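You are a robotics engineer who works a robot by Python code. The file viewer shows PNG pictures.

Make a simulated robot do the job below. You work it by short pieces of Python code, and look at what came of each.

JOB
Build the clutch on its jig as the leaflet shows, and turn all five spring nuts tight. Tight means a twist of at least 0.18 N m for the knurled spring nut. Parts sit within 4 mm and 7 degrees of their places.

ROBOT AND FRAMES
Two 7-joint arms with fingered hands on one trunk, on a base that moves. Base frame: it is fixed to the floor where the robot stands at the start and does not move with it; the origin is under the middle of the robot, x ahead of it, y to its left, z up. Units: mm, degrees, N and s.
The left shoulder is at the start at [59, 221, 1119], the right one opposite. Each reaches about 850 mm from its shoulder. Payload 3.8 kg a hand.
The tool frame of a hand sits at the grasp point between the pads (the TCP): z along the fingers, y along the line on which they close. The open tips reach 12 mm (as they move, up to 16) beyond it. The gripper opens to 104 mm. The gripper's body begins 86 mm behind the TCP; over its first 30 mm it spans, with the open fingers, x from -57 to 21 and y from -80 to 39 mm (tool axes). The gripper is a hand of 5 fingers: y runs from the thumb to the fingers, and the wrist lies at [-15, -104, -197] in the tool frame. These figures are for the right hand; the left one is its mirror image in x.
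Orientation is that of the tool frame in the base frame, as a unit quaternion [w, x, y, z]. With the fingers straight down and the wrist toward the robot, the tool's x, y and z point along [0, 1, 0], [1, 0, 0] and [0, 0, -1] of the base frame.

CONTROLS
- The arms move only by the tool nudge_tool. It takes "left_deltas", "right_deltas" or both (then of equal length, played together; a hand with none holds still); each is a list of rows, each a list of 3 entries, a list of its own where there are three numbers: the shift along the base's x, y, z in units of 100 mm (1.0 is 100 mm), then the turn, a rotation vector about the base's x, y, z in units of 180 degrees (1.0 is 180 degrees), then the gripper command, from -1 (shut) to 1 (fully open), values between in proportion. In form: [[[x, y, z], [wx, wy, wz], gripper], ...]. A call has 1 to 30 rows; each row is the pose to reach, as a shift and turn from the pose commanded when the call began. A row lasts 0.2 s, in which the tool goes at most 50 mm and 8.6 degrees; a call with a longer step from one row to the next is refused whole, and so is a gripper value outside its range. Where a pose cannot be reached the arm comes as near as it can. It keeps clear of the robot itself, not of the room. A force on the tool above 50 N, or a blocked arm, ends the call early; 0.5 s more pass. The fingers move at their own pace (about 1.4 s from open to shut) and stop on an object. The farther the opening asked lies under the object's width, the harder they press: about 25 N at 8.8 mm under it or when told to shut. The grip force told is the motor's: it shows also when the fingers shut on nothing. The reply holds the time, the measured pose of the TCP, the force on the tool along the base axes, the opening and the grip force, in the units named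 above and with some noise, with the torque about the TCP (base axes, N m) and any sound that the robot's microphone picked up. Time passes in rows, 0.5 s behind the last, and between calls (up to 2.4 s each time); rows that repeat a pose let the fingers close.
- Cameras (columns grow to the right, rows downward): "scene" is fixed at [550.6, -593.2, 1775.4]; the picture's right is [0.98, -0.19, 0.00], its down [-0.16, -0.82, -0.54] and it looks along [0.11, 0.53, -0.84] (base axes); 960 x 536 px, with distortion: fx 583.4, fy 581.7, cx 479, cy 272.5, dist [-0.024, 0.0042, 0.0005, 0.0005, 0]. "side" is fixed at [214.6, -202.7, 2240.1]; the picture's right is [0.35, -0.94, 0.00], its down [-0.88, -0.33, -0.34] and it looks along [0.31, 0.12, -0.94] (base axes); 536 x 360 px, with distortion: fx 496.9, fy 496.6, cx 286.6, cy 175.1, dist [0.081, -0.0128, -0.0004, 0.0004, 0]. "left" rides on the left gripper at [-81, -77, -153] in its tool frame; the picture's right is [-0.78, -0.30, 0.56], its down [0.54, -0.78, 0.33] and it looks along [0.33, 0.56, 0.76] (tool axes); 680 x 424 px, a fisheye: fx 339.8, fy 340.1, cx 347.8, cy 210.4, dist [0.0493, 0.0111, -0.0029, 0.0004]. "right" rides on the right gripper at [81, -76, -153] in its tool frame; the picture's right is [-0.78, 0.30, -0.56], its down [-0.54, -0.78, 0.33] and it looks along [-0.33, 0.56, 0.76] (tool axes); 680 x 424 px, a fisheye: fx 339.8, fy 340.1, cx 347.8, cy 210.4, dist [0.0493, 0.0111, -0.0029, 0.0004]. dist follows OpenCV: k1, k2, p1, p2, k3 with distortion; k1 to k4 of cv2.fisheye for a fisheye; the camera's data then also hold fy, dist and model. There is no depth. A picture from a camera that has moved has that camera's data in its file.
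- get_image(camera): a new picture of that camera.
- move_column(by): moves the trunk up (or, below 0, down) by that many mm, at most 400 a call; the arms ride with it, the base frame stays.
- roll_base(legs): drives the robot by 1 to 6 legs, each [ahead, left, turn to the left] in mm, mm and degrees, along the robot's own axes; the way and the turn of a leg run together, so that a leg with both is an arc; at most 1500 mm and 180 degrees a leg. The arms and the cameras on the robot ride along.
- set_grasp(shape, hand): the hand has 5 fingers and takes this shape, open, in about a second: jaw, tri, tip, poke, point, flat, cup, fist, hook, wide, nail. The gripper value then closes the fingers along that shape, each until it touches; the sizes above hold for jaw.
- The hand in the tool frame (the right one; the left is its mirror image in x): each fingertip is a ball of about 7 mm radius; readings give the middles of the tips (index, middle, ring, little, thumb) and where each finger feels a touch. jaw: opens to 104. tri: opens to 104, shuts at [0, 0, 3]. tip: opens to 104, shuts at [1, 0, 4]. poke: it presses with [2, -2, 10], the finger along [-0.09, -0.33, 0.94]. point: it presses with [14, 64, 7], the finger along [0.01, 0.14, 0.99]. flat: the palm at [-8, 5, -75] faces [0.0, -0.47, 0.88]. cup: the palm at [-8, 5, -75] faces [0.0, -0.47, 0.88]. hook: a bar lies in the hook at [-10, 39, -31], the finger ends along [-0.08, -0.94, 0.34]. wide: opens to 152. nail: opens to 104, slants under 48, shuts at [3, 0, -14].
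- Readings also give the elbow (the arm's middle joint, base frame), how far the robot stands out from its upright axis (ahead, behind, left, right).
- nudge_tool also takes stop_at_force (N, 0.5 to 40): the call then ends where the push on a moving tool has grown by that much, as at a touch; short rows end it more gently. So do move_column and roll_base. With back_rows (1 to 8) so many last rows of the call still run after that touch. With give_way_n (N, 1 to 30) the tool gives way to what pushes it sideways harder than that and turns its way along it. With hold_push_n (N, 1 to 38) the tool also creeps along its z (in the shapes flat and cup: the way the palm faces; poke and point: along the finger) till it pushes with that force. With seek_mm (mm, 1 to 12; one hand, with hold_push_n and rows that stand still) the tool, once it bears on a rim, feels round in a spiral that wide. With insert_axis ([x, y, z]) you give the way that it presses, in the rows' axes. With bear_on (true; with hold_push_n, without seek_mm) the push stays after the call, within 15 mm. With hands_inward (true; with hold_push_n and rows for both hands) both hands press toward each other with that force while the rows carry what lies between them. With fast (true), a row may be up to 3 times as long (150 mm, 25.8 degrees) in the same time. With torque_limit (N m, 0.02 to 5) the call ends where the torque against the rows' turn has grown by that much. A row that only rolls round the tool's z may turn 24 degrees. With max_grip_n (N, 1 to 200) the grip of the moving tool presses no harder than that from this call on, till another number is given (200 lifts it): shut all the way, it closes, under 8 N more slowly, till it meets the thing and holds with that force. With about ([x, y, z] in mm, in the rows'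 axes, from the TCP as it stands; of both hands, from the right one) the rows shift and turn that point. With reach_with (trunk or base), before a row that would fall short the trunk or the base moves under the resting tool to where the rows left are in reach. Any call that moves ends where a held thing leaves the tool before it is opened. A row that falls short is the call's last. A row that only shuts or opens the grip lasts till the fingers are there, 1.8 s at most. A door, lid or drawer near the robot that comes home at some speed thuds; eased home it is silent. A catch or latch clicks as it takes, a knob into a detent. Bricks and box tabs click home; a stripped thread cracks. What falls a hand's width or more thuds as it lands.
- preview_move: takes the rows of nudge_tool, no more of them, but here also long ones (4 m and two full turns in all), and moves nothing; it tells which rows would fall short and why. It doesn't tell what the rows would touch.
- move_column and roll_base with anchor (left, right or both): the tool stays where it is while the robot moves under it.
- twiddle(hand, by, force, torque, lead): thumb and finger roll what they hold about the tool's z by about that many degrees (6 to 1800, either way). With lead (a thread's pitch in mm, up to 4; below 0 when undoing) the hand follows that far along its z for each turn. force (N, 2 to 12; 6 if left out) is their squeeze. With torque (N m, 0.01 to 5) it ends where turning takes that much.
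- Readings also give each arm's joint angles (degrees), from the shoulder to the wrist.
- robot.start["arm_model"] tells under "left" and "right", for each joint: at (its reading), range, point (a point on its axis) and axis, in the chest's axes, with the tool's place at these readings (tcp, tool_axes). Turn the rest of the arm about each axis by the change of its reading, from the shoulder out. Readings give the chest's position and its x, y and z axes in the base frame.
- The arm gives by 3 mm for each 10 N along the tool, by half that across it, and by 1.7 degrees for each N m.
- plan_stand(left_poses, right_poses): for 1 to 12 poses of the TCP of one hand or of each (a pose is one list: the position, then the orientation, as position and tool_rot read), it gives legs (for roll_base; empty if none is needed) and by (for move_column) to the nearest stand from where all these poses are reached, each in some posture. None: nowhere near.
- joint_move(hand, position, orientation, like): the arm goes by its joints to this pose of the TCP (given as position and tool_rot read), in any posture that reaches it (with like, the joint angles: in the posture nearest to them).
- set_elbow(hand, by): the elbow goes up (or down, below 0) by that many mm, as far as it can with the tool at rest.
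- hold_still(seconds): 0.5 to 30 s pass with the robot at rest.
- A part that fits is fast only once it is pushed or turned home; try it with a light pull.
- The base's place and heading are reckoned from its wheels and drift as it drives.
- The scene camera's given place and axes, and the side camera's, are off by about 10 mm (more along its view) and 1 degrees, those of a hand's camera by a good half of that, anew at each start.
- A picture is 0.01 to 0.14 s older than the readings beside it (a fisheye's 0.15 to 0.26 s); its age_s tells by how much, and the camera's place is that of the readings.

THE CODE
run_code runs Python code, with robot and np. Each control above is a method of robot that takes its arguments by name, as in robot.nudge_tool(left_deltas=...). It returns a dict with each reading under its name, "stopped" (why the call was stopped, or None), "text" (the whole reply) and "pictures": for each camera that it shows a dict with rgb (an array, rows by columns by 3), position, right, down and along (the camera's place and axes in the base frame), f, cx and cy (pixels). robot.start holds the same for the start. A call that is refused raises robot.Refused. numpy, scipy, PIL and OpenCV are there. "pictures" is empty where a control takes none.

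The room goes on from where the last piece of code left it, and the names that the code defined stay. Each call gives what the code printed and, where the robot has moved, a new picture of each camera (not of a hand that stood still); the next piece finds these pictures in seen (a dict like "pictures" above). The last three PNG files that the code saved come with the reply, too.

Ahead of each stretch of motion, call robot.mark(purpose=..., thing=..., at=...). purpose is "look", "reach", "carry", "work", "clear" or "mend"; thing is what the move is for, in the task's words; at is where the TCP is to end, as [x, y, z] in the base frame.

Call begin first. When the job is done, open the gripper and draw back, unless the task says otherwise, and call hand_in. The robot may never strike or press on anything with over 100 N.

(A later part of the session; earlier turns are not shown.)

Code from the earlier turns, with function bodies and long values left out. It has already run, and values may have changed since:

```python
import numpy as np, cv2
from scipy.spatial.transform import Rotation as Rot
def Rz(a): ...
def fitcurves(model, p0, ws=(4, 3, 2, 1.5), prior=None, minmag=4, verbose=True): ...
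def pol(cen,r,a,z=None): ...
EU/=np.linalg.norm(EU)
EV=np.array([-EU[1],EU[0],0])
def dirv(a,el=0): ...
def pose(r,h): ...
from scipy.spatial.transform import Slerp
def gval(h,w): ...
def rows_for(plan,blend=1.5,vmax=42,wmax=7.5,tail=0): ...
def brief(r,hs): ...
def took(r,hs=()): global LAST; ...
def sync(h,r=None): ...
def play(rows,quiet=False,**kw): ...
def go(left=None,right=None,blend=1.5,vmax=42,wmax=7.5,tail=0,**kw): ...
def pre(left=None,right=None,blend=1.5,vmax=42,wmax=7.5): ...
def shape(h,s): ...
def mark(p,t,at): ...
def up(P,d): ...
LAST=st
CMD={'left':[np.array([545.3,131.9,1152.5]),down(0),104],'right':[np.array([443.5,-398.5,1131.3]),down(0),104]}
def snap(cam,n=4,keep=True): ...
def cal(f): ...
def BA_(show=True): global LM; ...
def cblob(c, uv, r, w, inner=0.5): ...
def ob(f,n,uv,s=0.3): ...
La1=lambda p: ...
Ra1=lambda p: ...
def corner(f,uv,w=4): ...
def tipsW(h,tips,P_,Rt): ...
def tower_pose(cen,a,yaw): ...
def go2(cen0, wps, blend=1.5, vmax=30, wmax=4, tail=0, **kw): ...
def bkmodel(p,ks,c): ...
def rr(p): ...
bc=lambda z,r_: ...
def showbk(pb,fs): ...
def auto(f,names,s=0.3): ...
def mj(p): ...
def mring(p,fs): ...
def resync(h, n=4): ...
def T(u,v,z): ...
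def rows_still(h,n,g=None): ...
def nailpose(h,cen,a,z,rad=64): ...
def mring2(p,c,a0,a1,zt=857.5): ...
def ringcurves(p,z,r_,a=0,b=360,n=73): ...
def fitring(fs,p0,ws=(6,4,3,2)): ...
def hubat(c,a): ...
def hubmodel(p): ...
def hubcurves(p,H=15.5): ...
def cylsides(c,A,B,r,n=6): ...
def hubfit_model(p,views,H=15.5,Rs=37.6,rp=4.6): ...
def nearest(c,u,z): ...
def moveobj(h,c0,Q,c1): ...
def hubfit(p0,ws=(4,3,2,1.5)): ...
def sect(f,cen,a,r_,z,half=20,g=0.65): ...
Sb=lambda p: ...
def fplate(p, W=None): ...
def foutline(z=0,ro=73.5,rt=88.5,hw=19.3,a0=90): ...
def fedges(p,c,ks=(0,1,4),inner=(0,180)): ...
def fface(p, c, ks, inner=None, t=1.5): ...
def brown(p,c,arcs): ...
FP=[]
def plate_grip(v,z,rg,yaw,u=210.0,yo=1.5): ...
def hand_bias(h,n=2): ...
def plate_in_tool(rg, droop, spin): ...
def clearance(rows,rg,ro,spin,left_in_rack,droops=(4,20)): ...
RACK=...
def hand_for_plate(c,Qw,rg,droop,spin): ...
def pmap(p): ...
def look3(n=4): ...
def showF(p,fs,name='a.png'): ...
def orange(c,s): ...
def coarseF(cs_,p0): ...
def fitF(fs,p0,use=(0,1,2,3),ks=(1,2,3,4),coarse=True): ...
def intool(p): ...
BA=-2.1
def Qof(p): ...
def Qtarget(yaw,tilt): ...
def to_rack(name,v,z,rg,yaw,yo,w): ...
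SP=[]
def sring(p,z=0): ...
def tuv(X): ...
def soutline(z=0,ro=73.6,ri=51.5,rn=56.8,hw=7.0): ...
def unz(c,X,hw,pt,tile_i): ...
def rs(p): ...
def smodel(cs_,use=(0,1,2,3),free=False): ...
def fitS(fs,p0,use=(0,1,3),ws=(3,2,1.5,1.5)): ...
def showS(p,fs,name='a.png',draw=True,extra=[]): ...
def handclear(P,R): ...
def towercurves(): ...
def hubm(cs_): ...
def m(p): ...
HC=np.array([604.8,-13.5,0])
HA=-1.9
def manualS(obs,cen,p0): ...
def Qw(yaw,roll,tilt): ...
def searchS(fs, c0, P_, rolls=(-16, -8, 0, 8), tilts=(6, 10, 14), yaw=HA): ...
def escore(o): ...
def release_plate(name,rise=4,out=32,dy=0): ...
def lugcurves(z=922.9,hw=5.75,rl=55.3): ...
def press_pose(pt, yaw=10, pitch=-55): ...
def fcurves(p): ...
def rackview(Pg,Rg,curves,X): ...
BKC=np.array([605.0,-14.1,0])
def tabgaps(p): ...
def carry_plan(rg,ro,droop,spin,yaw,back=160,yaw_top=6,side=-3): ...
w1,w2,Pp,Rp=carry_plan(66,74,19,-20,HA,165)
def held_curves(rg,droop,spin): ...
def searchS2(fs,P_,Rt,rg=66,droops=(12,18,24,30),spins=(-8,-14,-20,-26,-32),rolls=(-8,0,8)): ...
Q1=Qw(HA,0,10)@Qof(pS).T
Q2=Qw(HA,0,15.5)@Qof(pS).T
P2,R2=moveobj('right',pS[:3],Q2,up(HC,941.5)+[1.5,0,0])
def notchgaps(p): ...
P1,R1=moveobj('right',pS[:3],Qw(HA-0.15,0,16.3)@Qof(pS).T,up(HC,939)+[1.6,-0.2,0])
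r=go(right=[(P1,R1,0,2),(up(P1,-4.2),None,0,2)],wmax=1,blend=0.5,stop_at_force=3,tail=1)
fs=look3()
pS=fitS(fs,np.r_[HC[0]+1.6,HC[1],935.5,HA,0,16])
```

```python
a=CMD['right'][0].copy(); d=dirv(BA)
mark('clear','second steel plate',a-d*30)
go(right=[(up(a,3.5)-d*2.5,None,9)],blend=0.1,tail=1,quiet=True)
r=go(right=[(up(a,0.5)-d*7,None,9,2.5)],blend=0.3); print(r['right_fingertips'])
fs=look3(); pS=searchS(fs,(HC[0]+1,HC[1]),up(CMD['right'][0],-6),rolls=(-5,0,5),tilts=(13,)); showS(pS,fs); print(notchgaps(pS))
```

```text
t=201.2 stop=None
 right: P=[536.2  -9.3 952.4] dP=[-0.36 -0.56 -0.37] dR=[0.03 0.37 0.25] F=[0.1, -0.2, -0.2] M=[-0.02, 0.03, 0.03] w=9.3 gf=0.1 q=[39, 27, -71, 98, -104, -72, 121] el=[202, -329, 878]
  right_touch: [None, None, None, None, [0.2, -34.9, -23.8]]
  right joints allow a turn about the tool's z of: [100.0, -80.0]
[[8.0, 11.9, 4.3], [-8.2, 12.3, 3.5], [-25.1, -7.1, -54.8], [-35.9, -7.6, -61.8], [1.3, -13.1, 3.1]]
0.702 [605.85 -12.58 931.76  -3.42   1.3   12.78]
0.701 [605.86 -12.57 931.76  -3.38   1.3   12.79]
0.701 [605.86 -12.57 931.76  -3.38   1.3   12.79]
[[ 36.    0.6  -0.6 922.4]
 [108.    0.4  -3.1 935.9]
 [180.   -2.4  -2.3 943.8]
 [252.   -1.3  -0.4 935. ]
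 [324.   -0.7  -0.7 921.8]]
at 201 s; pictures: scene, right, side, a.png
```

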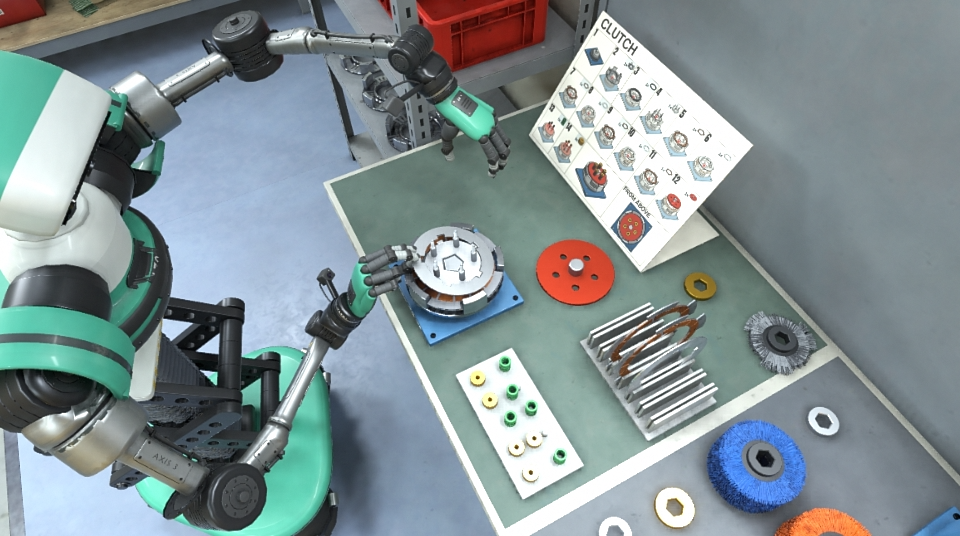

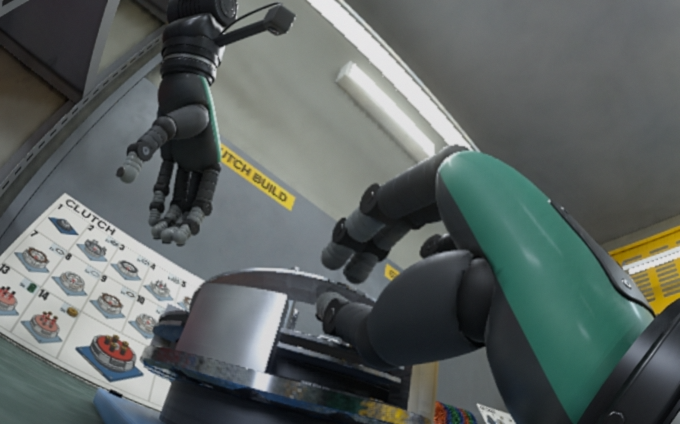

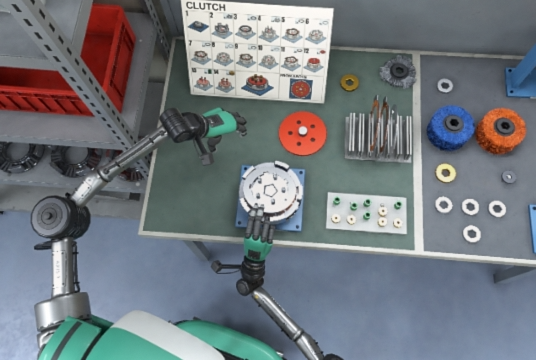

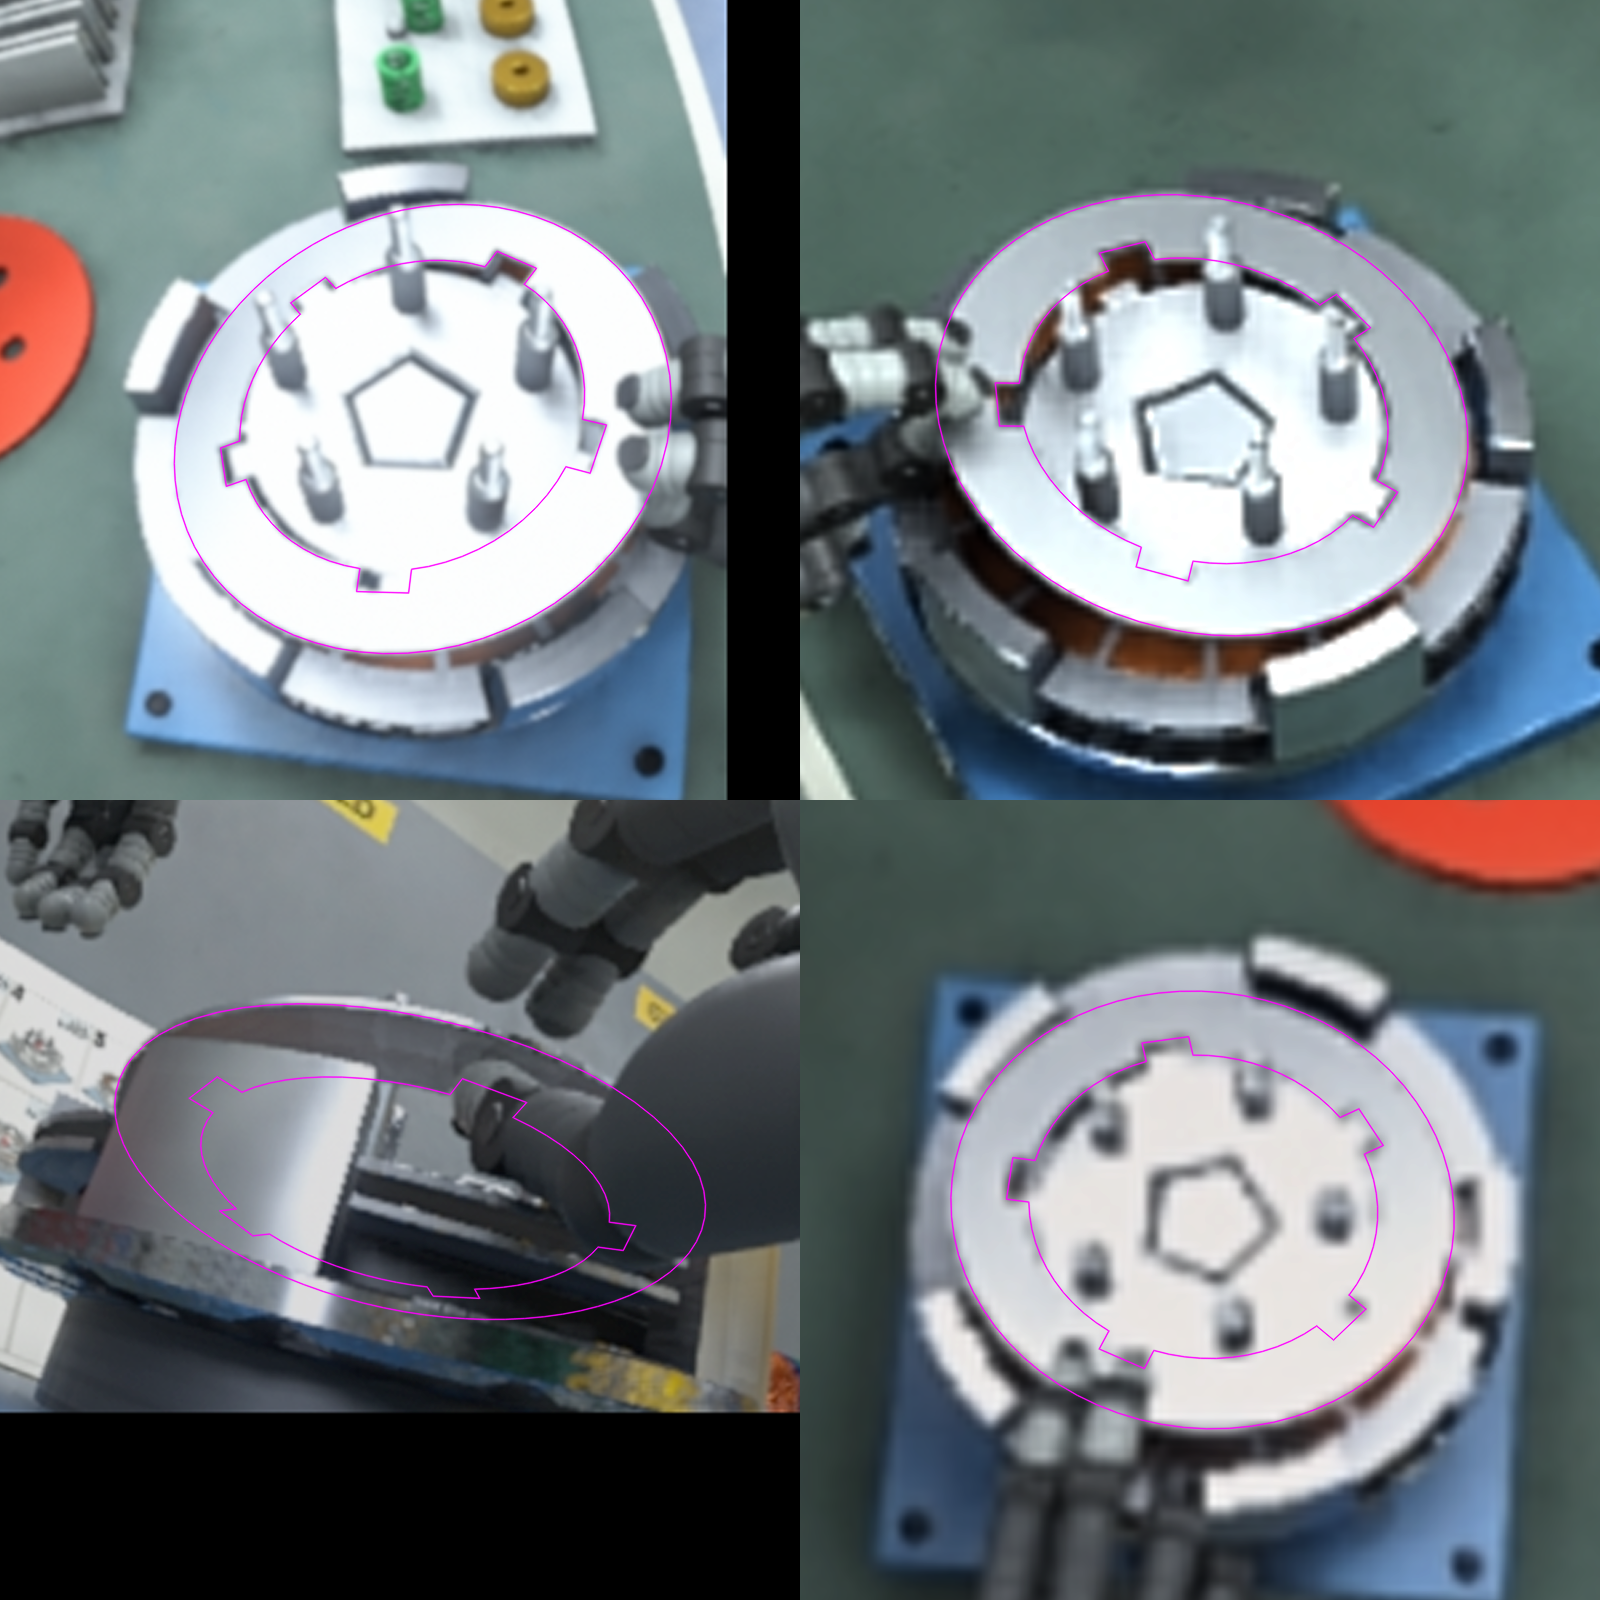

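```python
a=CMD['right'][0].copy(); d=dirv(BA); t=dirv(BA+90)
r=go(right=[(up(a,-0.5)-d*2-t*2.5,None,9,2),(up(a,-4)-d*7-t*2.6,None,9,2.5)],blend=0.3,quiet=True)
fs=look3(); pS=searchS(fs,(HC[0]+1,HC[1]),up(CMD['right'][0],-7),rolls=(-4,0,4),tilts=(11,)); print(notchgaps(pS)); brief(r,['right'])
g=notchgaps(pS)
if np.abs(g[[1,3],2]).max()<1.6 and abs(g[2,2])<1.0:
    a=CMD['right'][0].copy()
    r=play({'right':[(up(a,-10)-d*24,CMD['right'][1],9)]*2})
    fs=look3(); pS=searchS(fs,(HC[0],HC[1]),np.array([0,0,915.]),rolls=(0,),tilts=(0,)); p_b=searchS(fs,(HC[0]+1,HC[1]),np.array([0,0,932.]),rolls=(0,),tilts=(6,))
showS(pS,fs)
```

```text
0.702 [605.13 -14.55 929.13  -1.65   0.85  11.02]
0.702 [605.13 -14.55 929.13  -1.64   0.85  11.01]
0.702 [605.13 -14.55 929.13  -1.64   0.85  11.01]
[[ 36.   -0.9  -0.3 921.1]
 [108.   -1.2  -0.1 932.8]
 [180.   -1.4   1.3 939.5]
 [252.    0.8   1.2 931.8]
 [324.    0.2  -0.8 920.5]]
t=202.7 stop=None
 right: P=[528.7 -10.4 948. ] dP=[-0.77  0.68 -0.77] dR=[0.03 0.37 0.25] F=[-0.8, 0.0, 0.6] M=[0.02, 0.04, -0.02] w=8.6 gf=0.1 q=[38, 28, -71, 99, -104, -73, 121] el=[197, -331, 882]
  right_touch: [None, None, None, None, [-0.4, -30.8, -16.4]]
  right joints allow a turn about the tool's z of: [100.0, -80.0]
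at 203 s; pictures: scene, right, side, a.png
```

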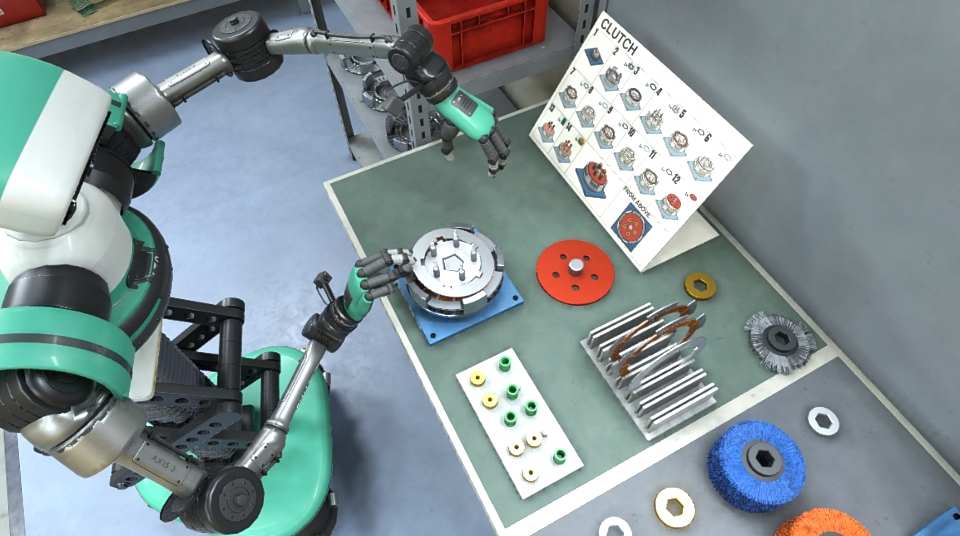

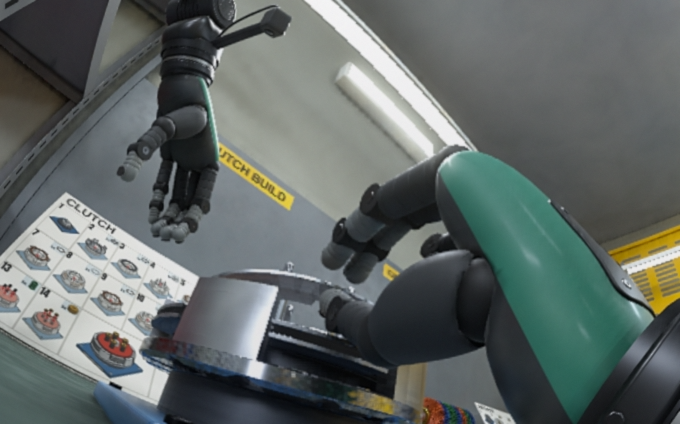

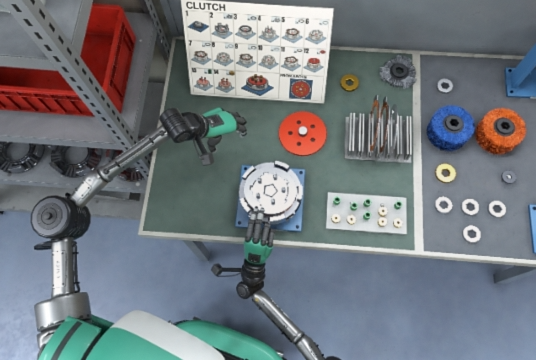

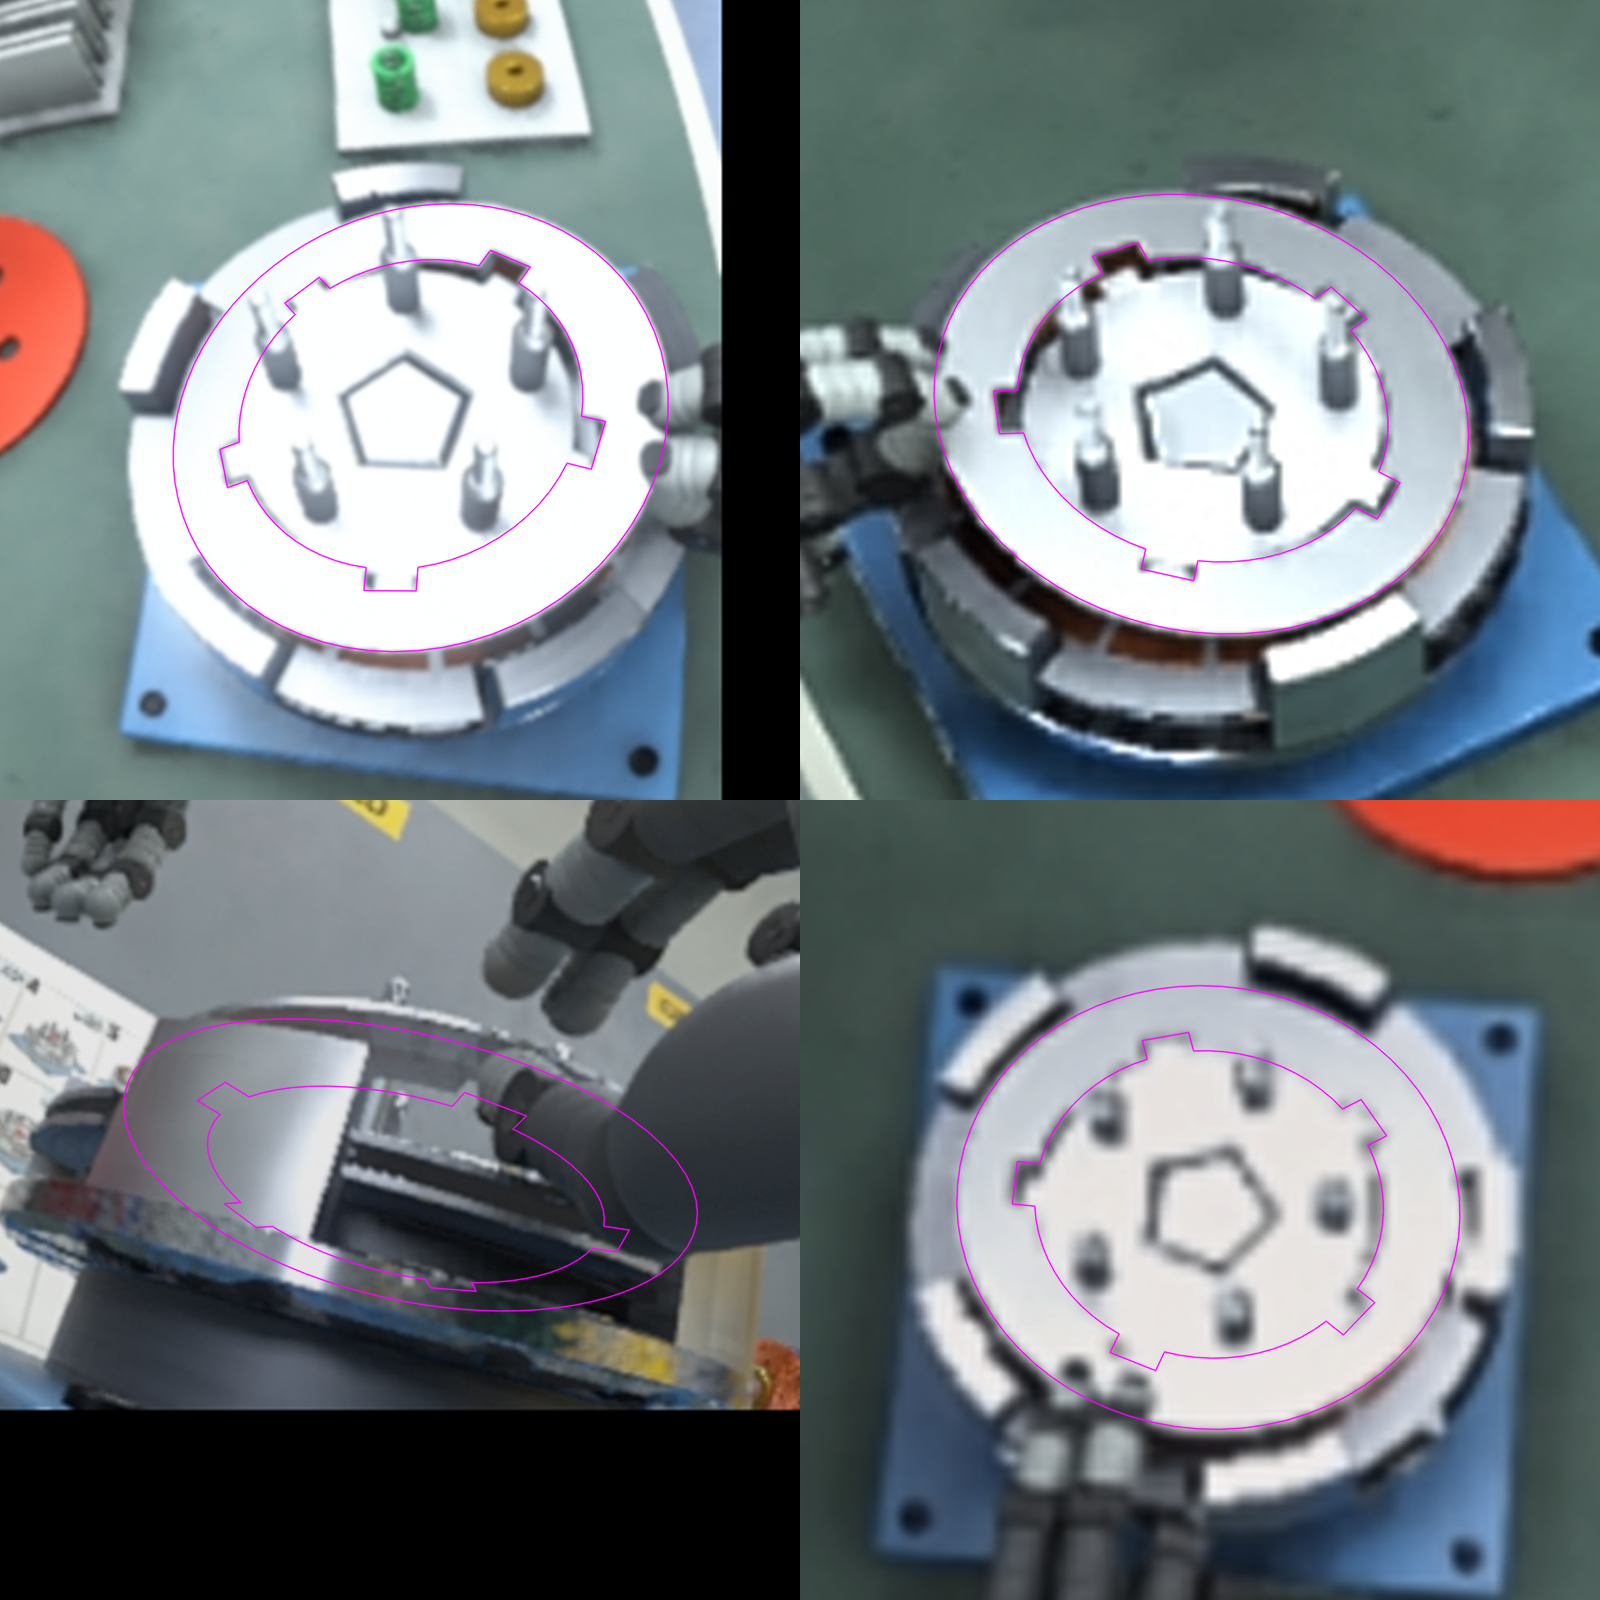

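```python
a=CMD['right'][0].copy(); R_=CMD['right'][1]
r=play({'right':[(a-d*0.5+t*0.8,R_,9),(a-d*0.7+t*0.8,R_,9),(up(a,-8)-d*26+t*0.8,R_,9)]})
fs=look3()
def restfit(fs,zseat):
    m=smodel([cal(f) for f in fs],(0,1,3)); o=[]
    for cz,ro_,tl in ((zseat,0,0),(923.5,0,7),(920,0,4),(924,0,0),(921,4,2),(921,-4,2),(921,0,-4)):
        p=fitcurves(m,np.r_[HC[0],HC[1],cz,HA,ro_,tl],(3,2,1.5),verbose=False); o.append((escore(m(p)),p))
    o.sort(key=lambda x:-x[0]); print([(round(s_,3),p) for s_,p in o[:4]]); return o[0][1]
pS=restfit(fs,915); print(notchgaps(pS)); showS(pS,fs)
```

```text
t=203.8 stop=None
 right: P=[501.8  -8.4 943. ] dP=[-1.72  0.93  2.23] dR=[0.03 0.37 0.25] F=[-1.3, -0.4, -0.4] M=[-0.01, -0.03, 0.0] w=10.4 gf=0.0 q=[36, 29, -72, 102, -106, -75, 119] el=[185, -335, 878]
  right joints allow a turn about the tool's z of: [100.0, -80.0]
[(0.652, array([604.27, -13.95, 915.51,  -2.12,  -0.  ,  -0.23])), (0.652, array([604.25, -13.95, 915.53,  -2.12,   0.01,  -0.22])), (0.652, array([604.27, -13.94, 915.54,  -2.1 ,   0.02,  -0.23])), (0.652, array([604.25, -13.95, 915.55,  -2.11,   0.02,  -0.23]))]
[[ 36.   -0.7  -0.3 915.7]
 [108.   -0.3   0.4 915.4]
 [180.    0.5   0.3 915.3]
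 [252.    0.6  -0.6 915.4]
 [324.   -0.1  -0.9 915.7]]
at 204 s; pictures: scene, right, side, a.png
```

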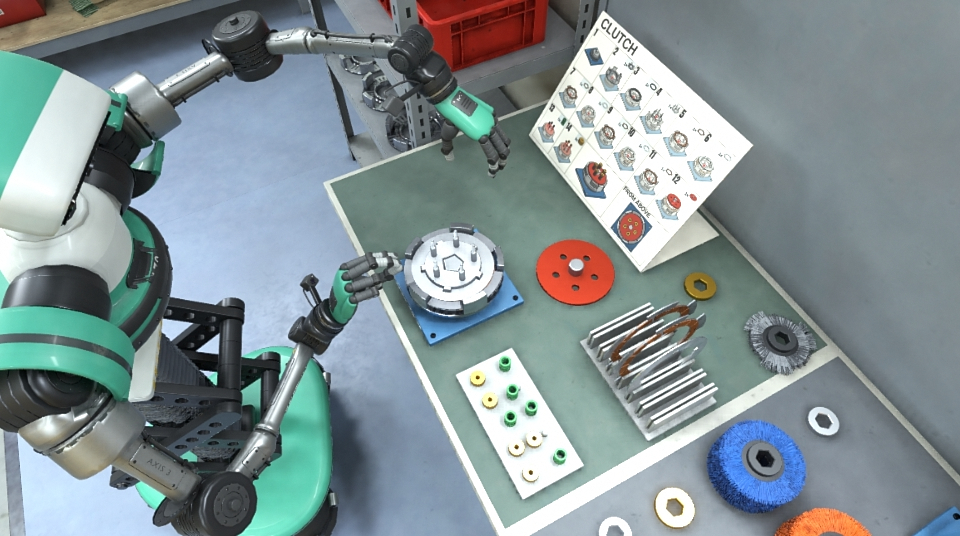

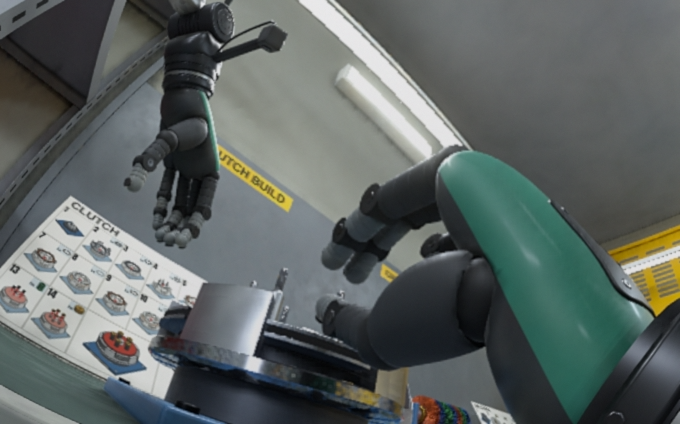

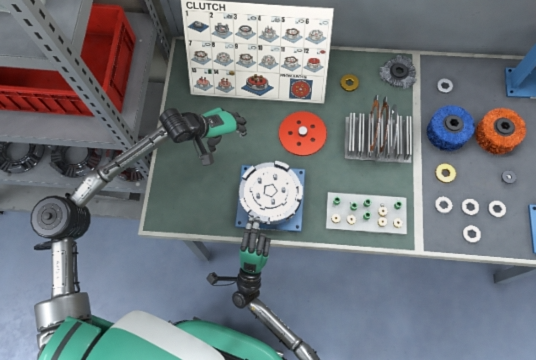

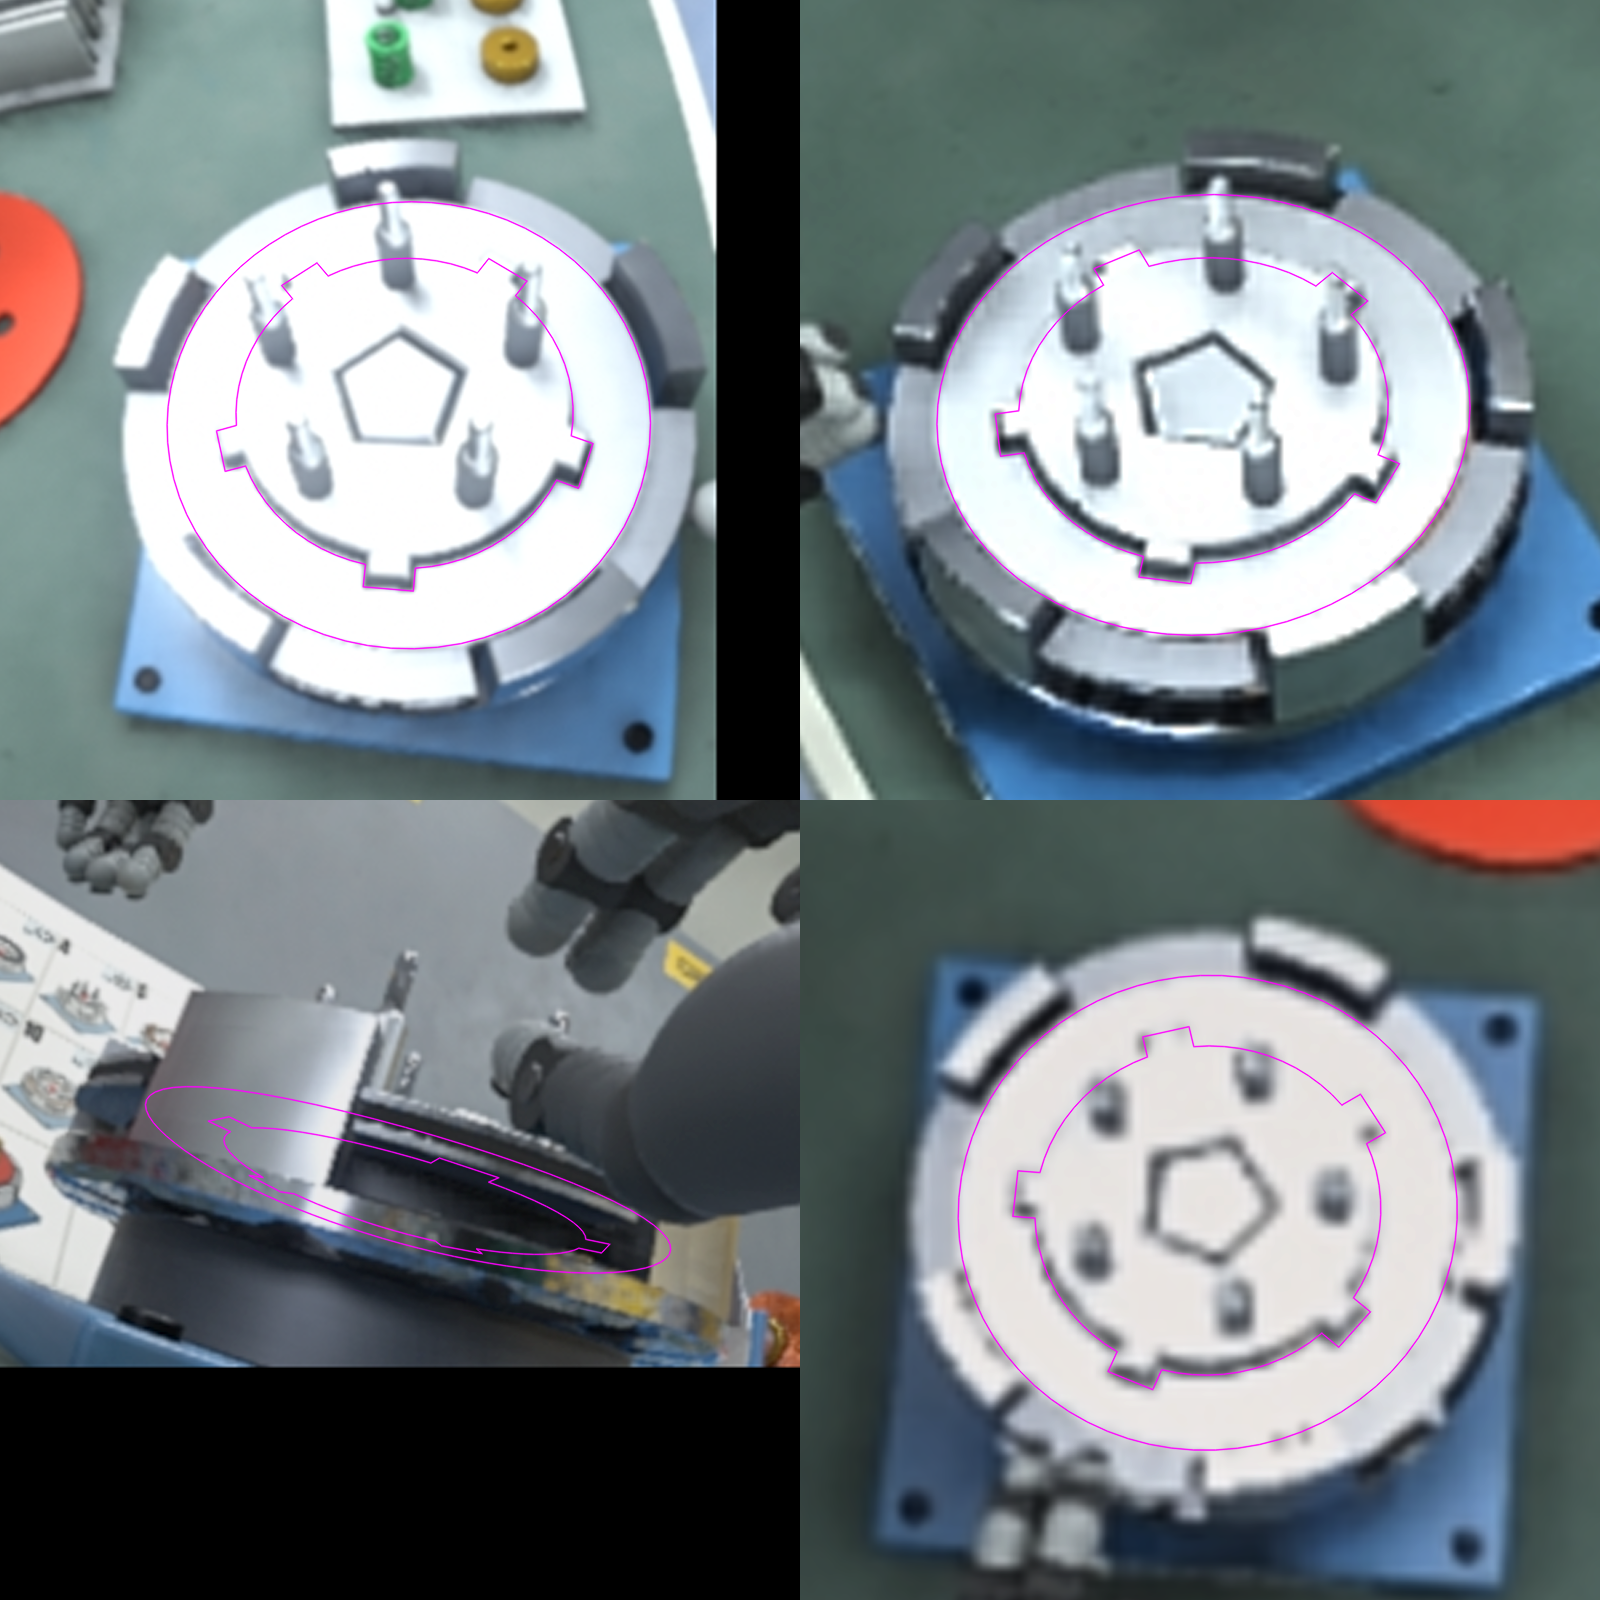

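```python
CMD['right'][0]=CMD['right'][0]+np.array([-0.8,0.5,0.3])
wps=to_rack('third friction plate',-311.5,939.4,80,-5,-1.0,10)
Pg,Rg,dg=plate_grip(-311.5,939.4,80,-5,yo=-1.0)
r=go(right=wps,tail=1); print(r['right_fingertips'])
fr,fsn=rackview(Pg,Rg,fcurves(FP[2])[:1]+fcurves(FP[3])[:1]+sring(SP[0])[:1],T(150,-310,960));
```

```text
19 {'studs': 54.8, 'towers': 24.3, 'low': 948.4, 'cam': 97.0, 'wrist': 149.3, 'flange': 116.9, 'thumb': 44.1, 'hand': 104.6}
t=208.0 stop=None
 right: P=[ 797.3 -283.5  972. ] dP=[ 0.02 -0.25 -0.43] dR=[0.19 0.03 0.13] F=[0.1, -0.5, 0.2] M=[0.01, 0.02, -0.01] w=9.6 gf=0.0 q=[56, 27, -30, 74, -8, -47, 129] el=[273, -340, 948]
  right joints allow a turn about the tool's z of: [110.0, -50.0]
[[8.0, 11.9, 4.3], [-8.2, 12.3, 3.5], [-25.1, -7.1, -54.8], [-35.9, -7.6, -61.8], [-0.3, -12.9, 2.9]]
[[ 115.84 -324.49  977.93]
 [ 110.12 -324.92  962.75]
 [ 109.84 -299.89  971.21]] [[ 138.69 -324.24  970.98]
 [ 132.96 -324.71  955.81]
 [ 132.74 -299.65  964.19]]
at 208 s; pictures: scene, right, side, a.png
```

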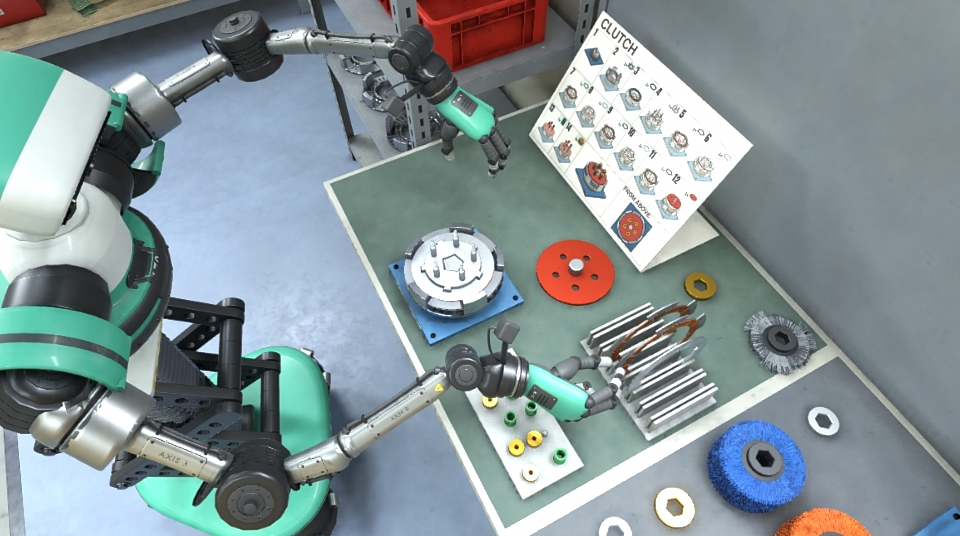

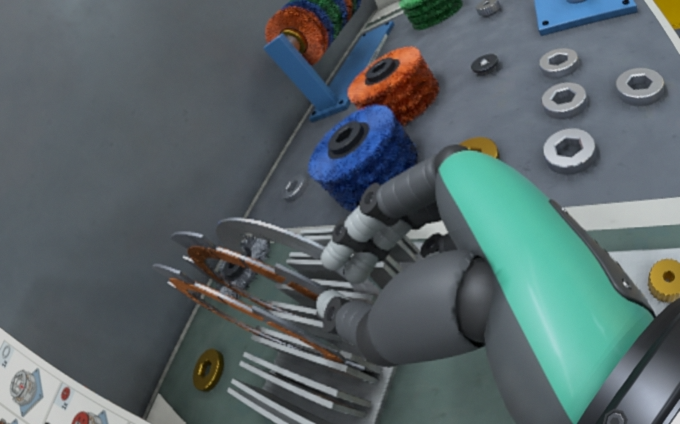

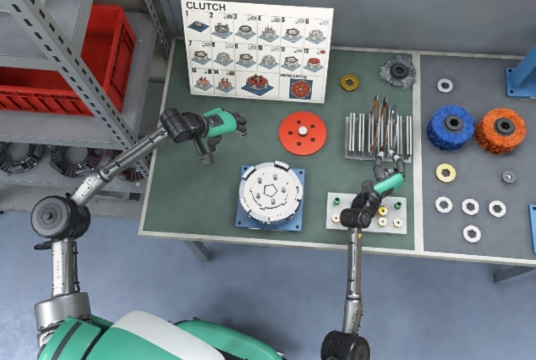

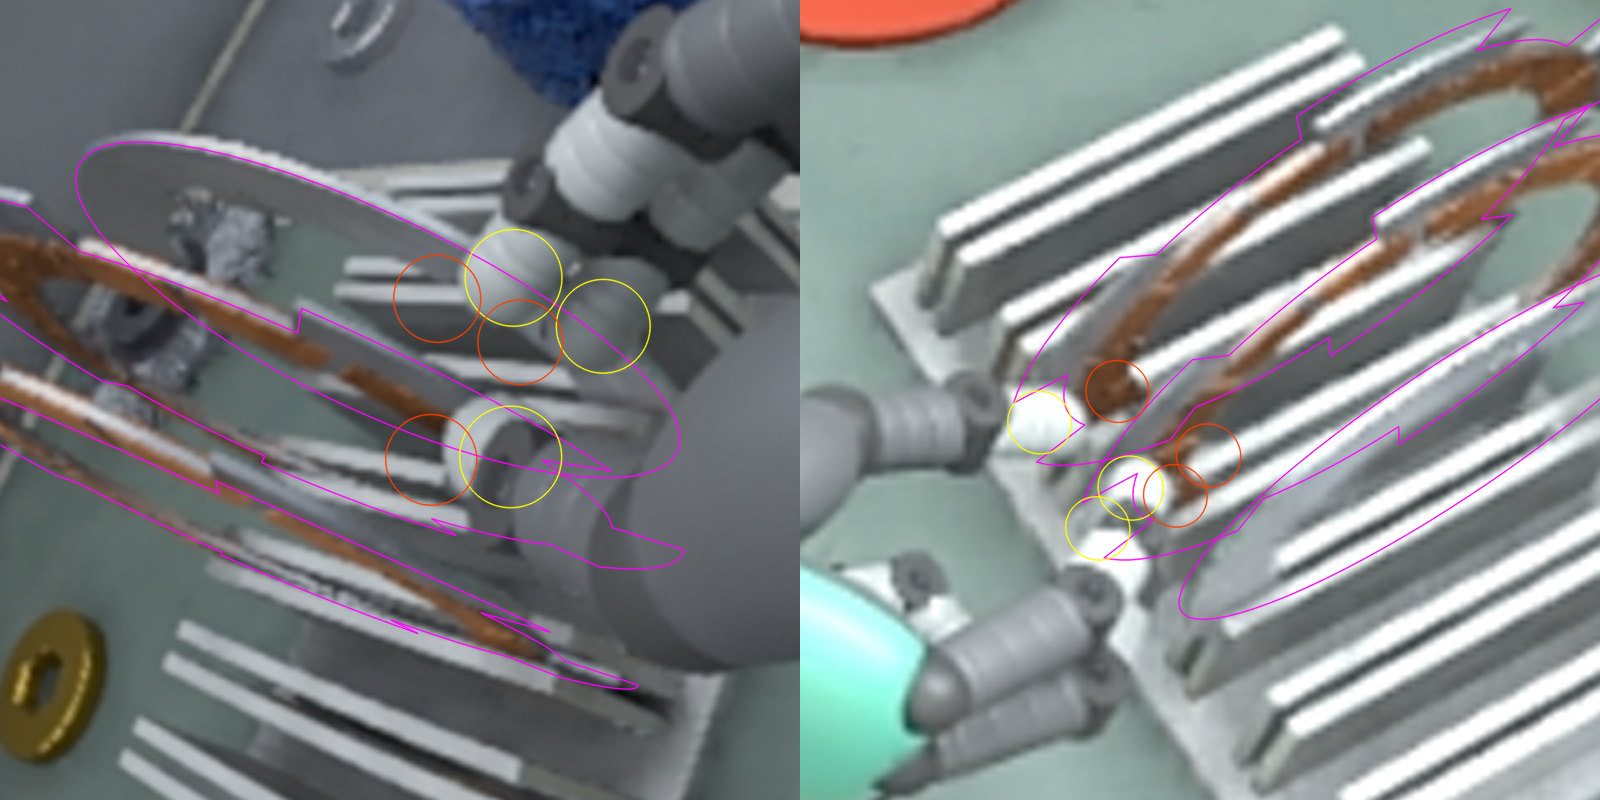

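```python
Pg,Rg,dg=plate_grip(-311.9,939.4,80,-5,yo=-1.0)
r=go(right=[(Pg,Rg,10,5)],blend=0.5,stop_at_force=3.5)
if not r['stopped']:
    r=play(rows_still('right',2,0)); print(r['right_fingertips'])
del RACK['F4']; RACK['F3']=(-284.5,939.4,89); RACK['S1']=(-337.5,931,74)
w1,w2,Pp,Rp=carry_plan(80,89,20,-4,BA,180,8,0)
rows=rows_for({'right':w1+w2},wmax=6.5)['right']
for sp in (-2,-10): print(len(rows),clearance(rows[5:],80,89,sp,list(RACK.values()),(4,12)),clearance(rows[16:],80,89,sp,list(RACK.values()),(12,25)))
for i in range(4,20): print(i,clearance([rows[i]],80,89,-4,list(RACK.values()),(4,))['rack'],clearance([rows[i]],80,89,-4,list(RACK.values()),(12,))['rack'])
pre(right=w1+w2,wmax=6.5);
```

```text
t=209.9 stop=None
 right: P=[ 819.6 -276.4  964.6] dP=[ 0.32  0.76 -0.42] dR=[0.19 0.03 0.13] F=[-0.2, -0.2, 0.4] M=[-0.02, 0.0, 0.0] w=9.6 gf=0.1 q=[60, 23, -30, 66, -10, -44, 130] el=[283, -323, 960]
  right joints allow a turn about the tool's z of: [90.0, -40.0]
t=211.0 stop=None
 right: P=[ 819.8 -276.3  964.8] dP=[ 0.52  0.86 -0.22] dR=[0.1  0.01 0.06] F=[0.9, -0.1, 1.3] M=[-0.09, -0.06, -0.02] w=0.8 gf=24.8 q=[60, 23, -30, 66, -11, -44, 130] el=[287, -322, 959]
  left_mean force: [0.06, 0.02, 0.08]
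  right_mean force: [0.02, 0.27, 0.31]
  right_touch: [[6.5, 1.7, 3.7], [-9.7, 0.8, 3.8], None, None, [-1.6, -2.0, 2.2]]
  right joints allow a turn about the tool's z of: [90.0, -40.0]
[[5.8, 5.8, 3.3], [-10.0, 4.9, 4.2], [-24.4, -6.6, -58.8], [-36.7, -7.4, -64.6], [-0.2, -7.0, 1.7]]
26 {'studs': 49.5, 'towers': 63.5, 'low': 912.8, 'rack': 0.7, 'cam': 43.3, 'wrist': 95.5, 'flange': 75.2, 'thumb': 31.2, 'hand': 99.6} {'studs': 44.8, 'towers': 51.3, 'low': 948.4, 'rack': 69.6, 'cam': 43.3, 'wrist': 95.5, 'flange': 75.2, 'thumb': 31.2, 'hand': 99.6}
26 {'studs': 48.4, 'towers': 63.2, 'low': 902.6, 'rack': 0.3, 'cam': 43.3, 'wrist': 95.5, 'flange': 75.2, 'thumb': 31.2, 'hand': 99.6} {'studs': 39.8, 'towers': 51.4, 'low': 942.0, 'rack': 65.7, 'cam': 43.3, 'wrist': 95.5, 'flange': 75.2, 'thumb': 31.2, 'hand': 99.6}
4 12.7 16.8
5 11.0 18.5
6 9.4 19.6
7 4.2 21.2
8 0.4 21.2
9 29.8 30.8
10 43.7 33.7
11 51.1 33.3
12 50.8 35.7
13 52.5 39.8
14 52.5 44.1
15 57.1 53.7
16 69.2 68.3
17 86.2 86.1
18 106.5 106.3
19 129.6 128.3
26 rows: every row is in reach
right fingertips at the last pose, as now bent (base frame): [[524.0, -6.0, 996.0], [525.0, -22.0, 995.0], [471.0, -38.0, 963.0], [466.0, -50.0, 960.0], [527.0, -11.0, 983.0]]
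at 211 s; pictures: scene, right, side
```

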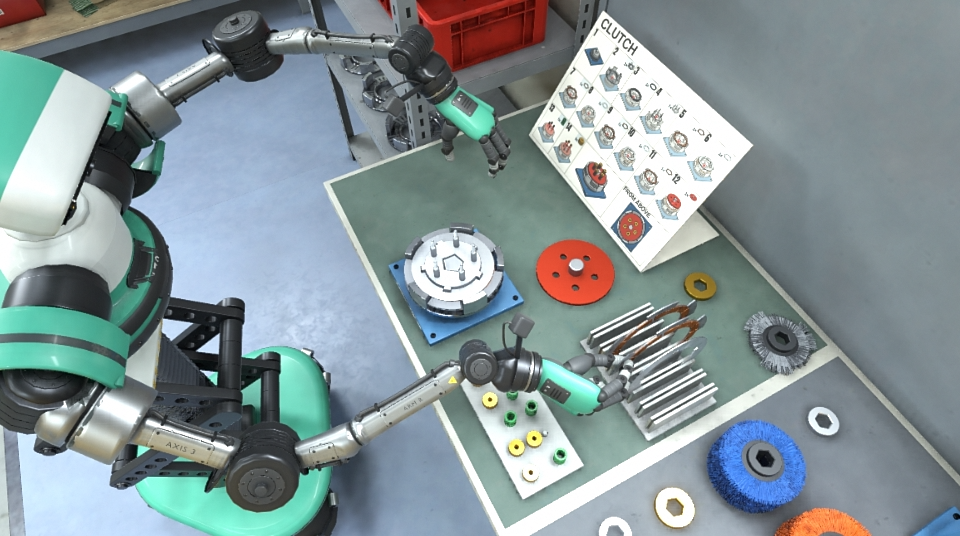

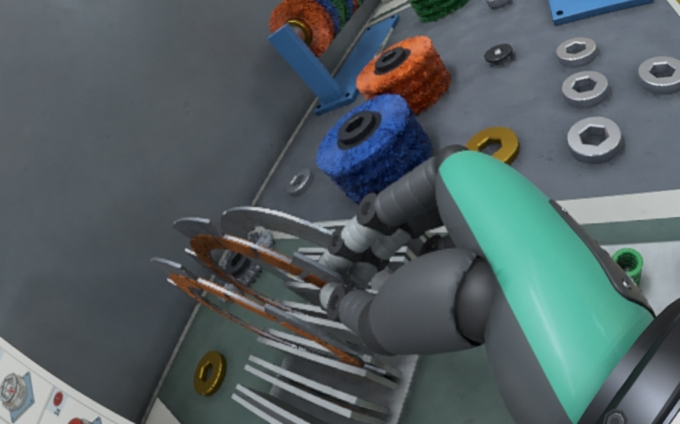

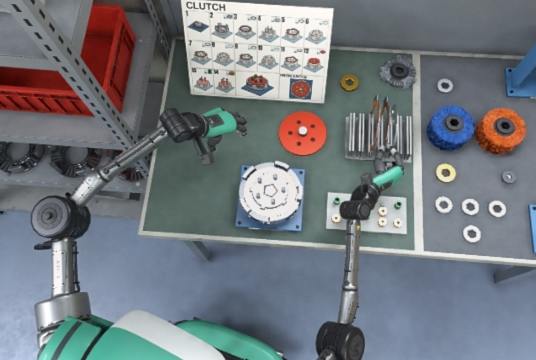

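```python
a=CMD['right'][0].copy(); R0_=plate_grip(0,0,0,7)[1]
Pp,Rp=hand_for_plate(up(BKC,992),Rz(BA),80,20,-4); S_=Slerp([0,1],Rot.from_matrix([R0_,Rp]))
wps=[(up(a,12),None,0,9),(up(a,60),R0_,0,18),(up(a,72)-EU*60+EV*1,None,0,32),(up(a,78)-EU*160+EV*2,None,0,36),(up(a,74)-EU*200+EV*40,S_(0.25).as_matrix(),0,32),(up(Pp,14),Rp,0,30),(Pp,None,0,10)]
rows=rows_for({'right':wps},wmax=6.5)['right']
cl=clearance(rows[5:],80,89,-5,list(RACK.values()),(4,11)); cl2=clearance(rows[13:],80,89,-5,list(RACK.values()),(10,24)); print(len(rows),cl,cl2)
if cl['rack']>9 and cl2['rack']>20:
    mark('carry','third friction plate',hand_for_plate(up(BKC,930),Qtarget(BA,9),80,20,-4)[0])
    r=go(right=wps,wmax=6.5,tail=1); print(r['right_fingertips'])
    fs=look3(); pF=fitF(fs,np.r_[BKC[0],BKC[1],990,BA,0,2]); showF(pF,fs); print(intool(pF))
```

```text
27 {'studs': 49.8, 'towers': 63.4, 'low': 910.6, 'rack': 14.5, 'cam': 43.3, 'wrist': 95.5, 'flange': 75.2, 'thumb': 31.4, 'hand': 99.6} {'studs': 44.6, 'towers': 54.2, 'low': 922.1, 'rack': 37.1, 'cam': 43.3, 'wrist': 95.5, 'flange': 75.2, 'thumb': 31.4, 'hand': 99.6}
t=217.1 stop=None
 right: P=[523.  -10.4 988.5] dP=[ 0.35  0.85 -1.35] dR=[0.16 0.01 0.16] F=[-0.2, 0.6, -0.3] M=[0.0, 0.07, 0.0] w=0.0 gf=24.5 q=[41, 24, -71, 94, -114, -80, 118] el=[212, -314, 881]
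  right_touch: [[6.9, 2.7, 2.6], [-8.6, 2.1, 2.4], None, None, [-1.0, -1.5, 4.1]]
  right joints allow a turn about the tool's z of: [80.0, -80.0]
[[6.9, 6.3, 4.1], [-9.7, 6.2, 4.0], [-25.7, -3.9, -65.8], [-37.1, -5.4, -70.1], [-0.2, -7.0, 1.8]]
fit [602.58 -14.11 985.39  -3.61   4.91   2.83] n 496 med 0.3 inl 0.82
(array([ -5.51, -31.48,  73.46]), array([ 5.41, 22.58, -7.48]))
at 217 s; pictures: scene, right, side, a.png
```

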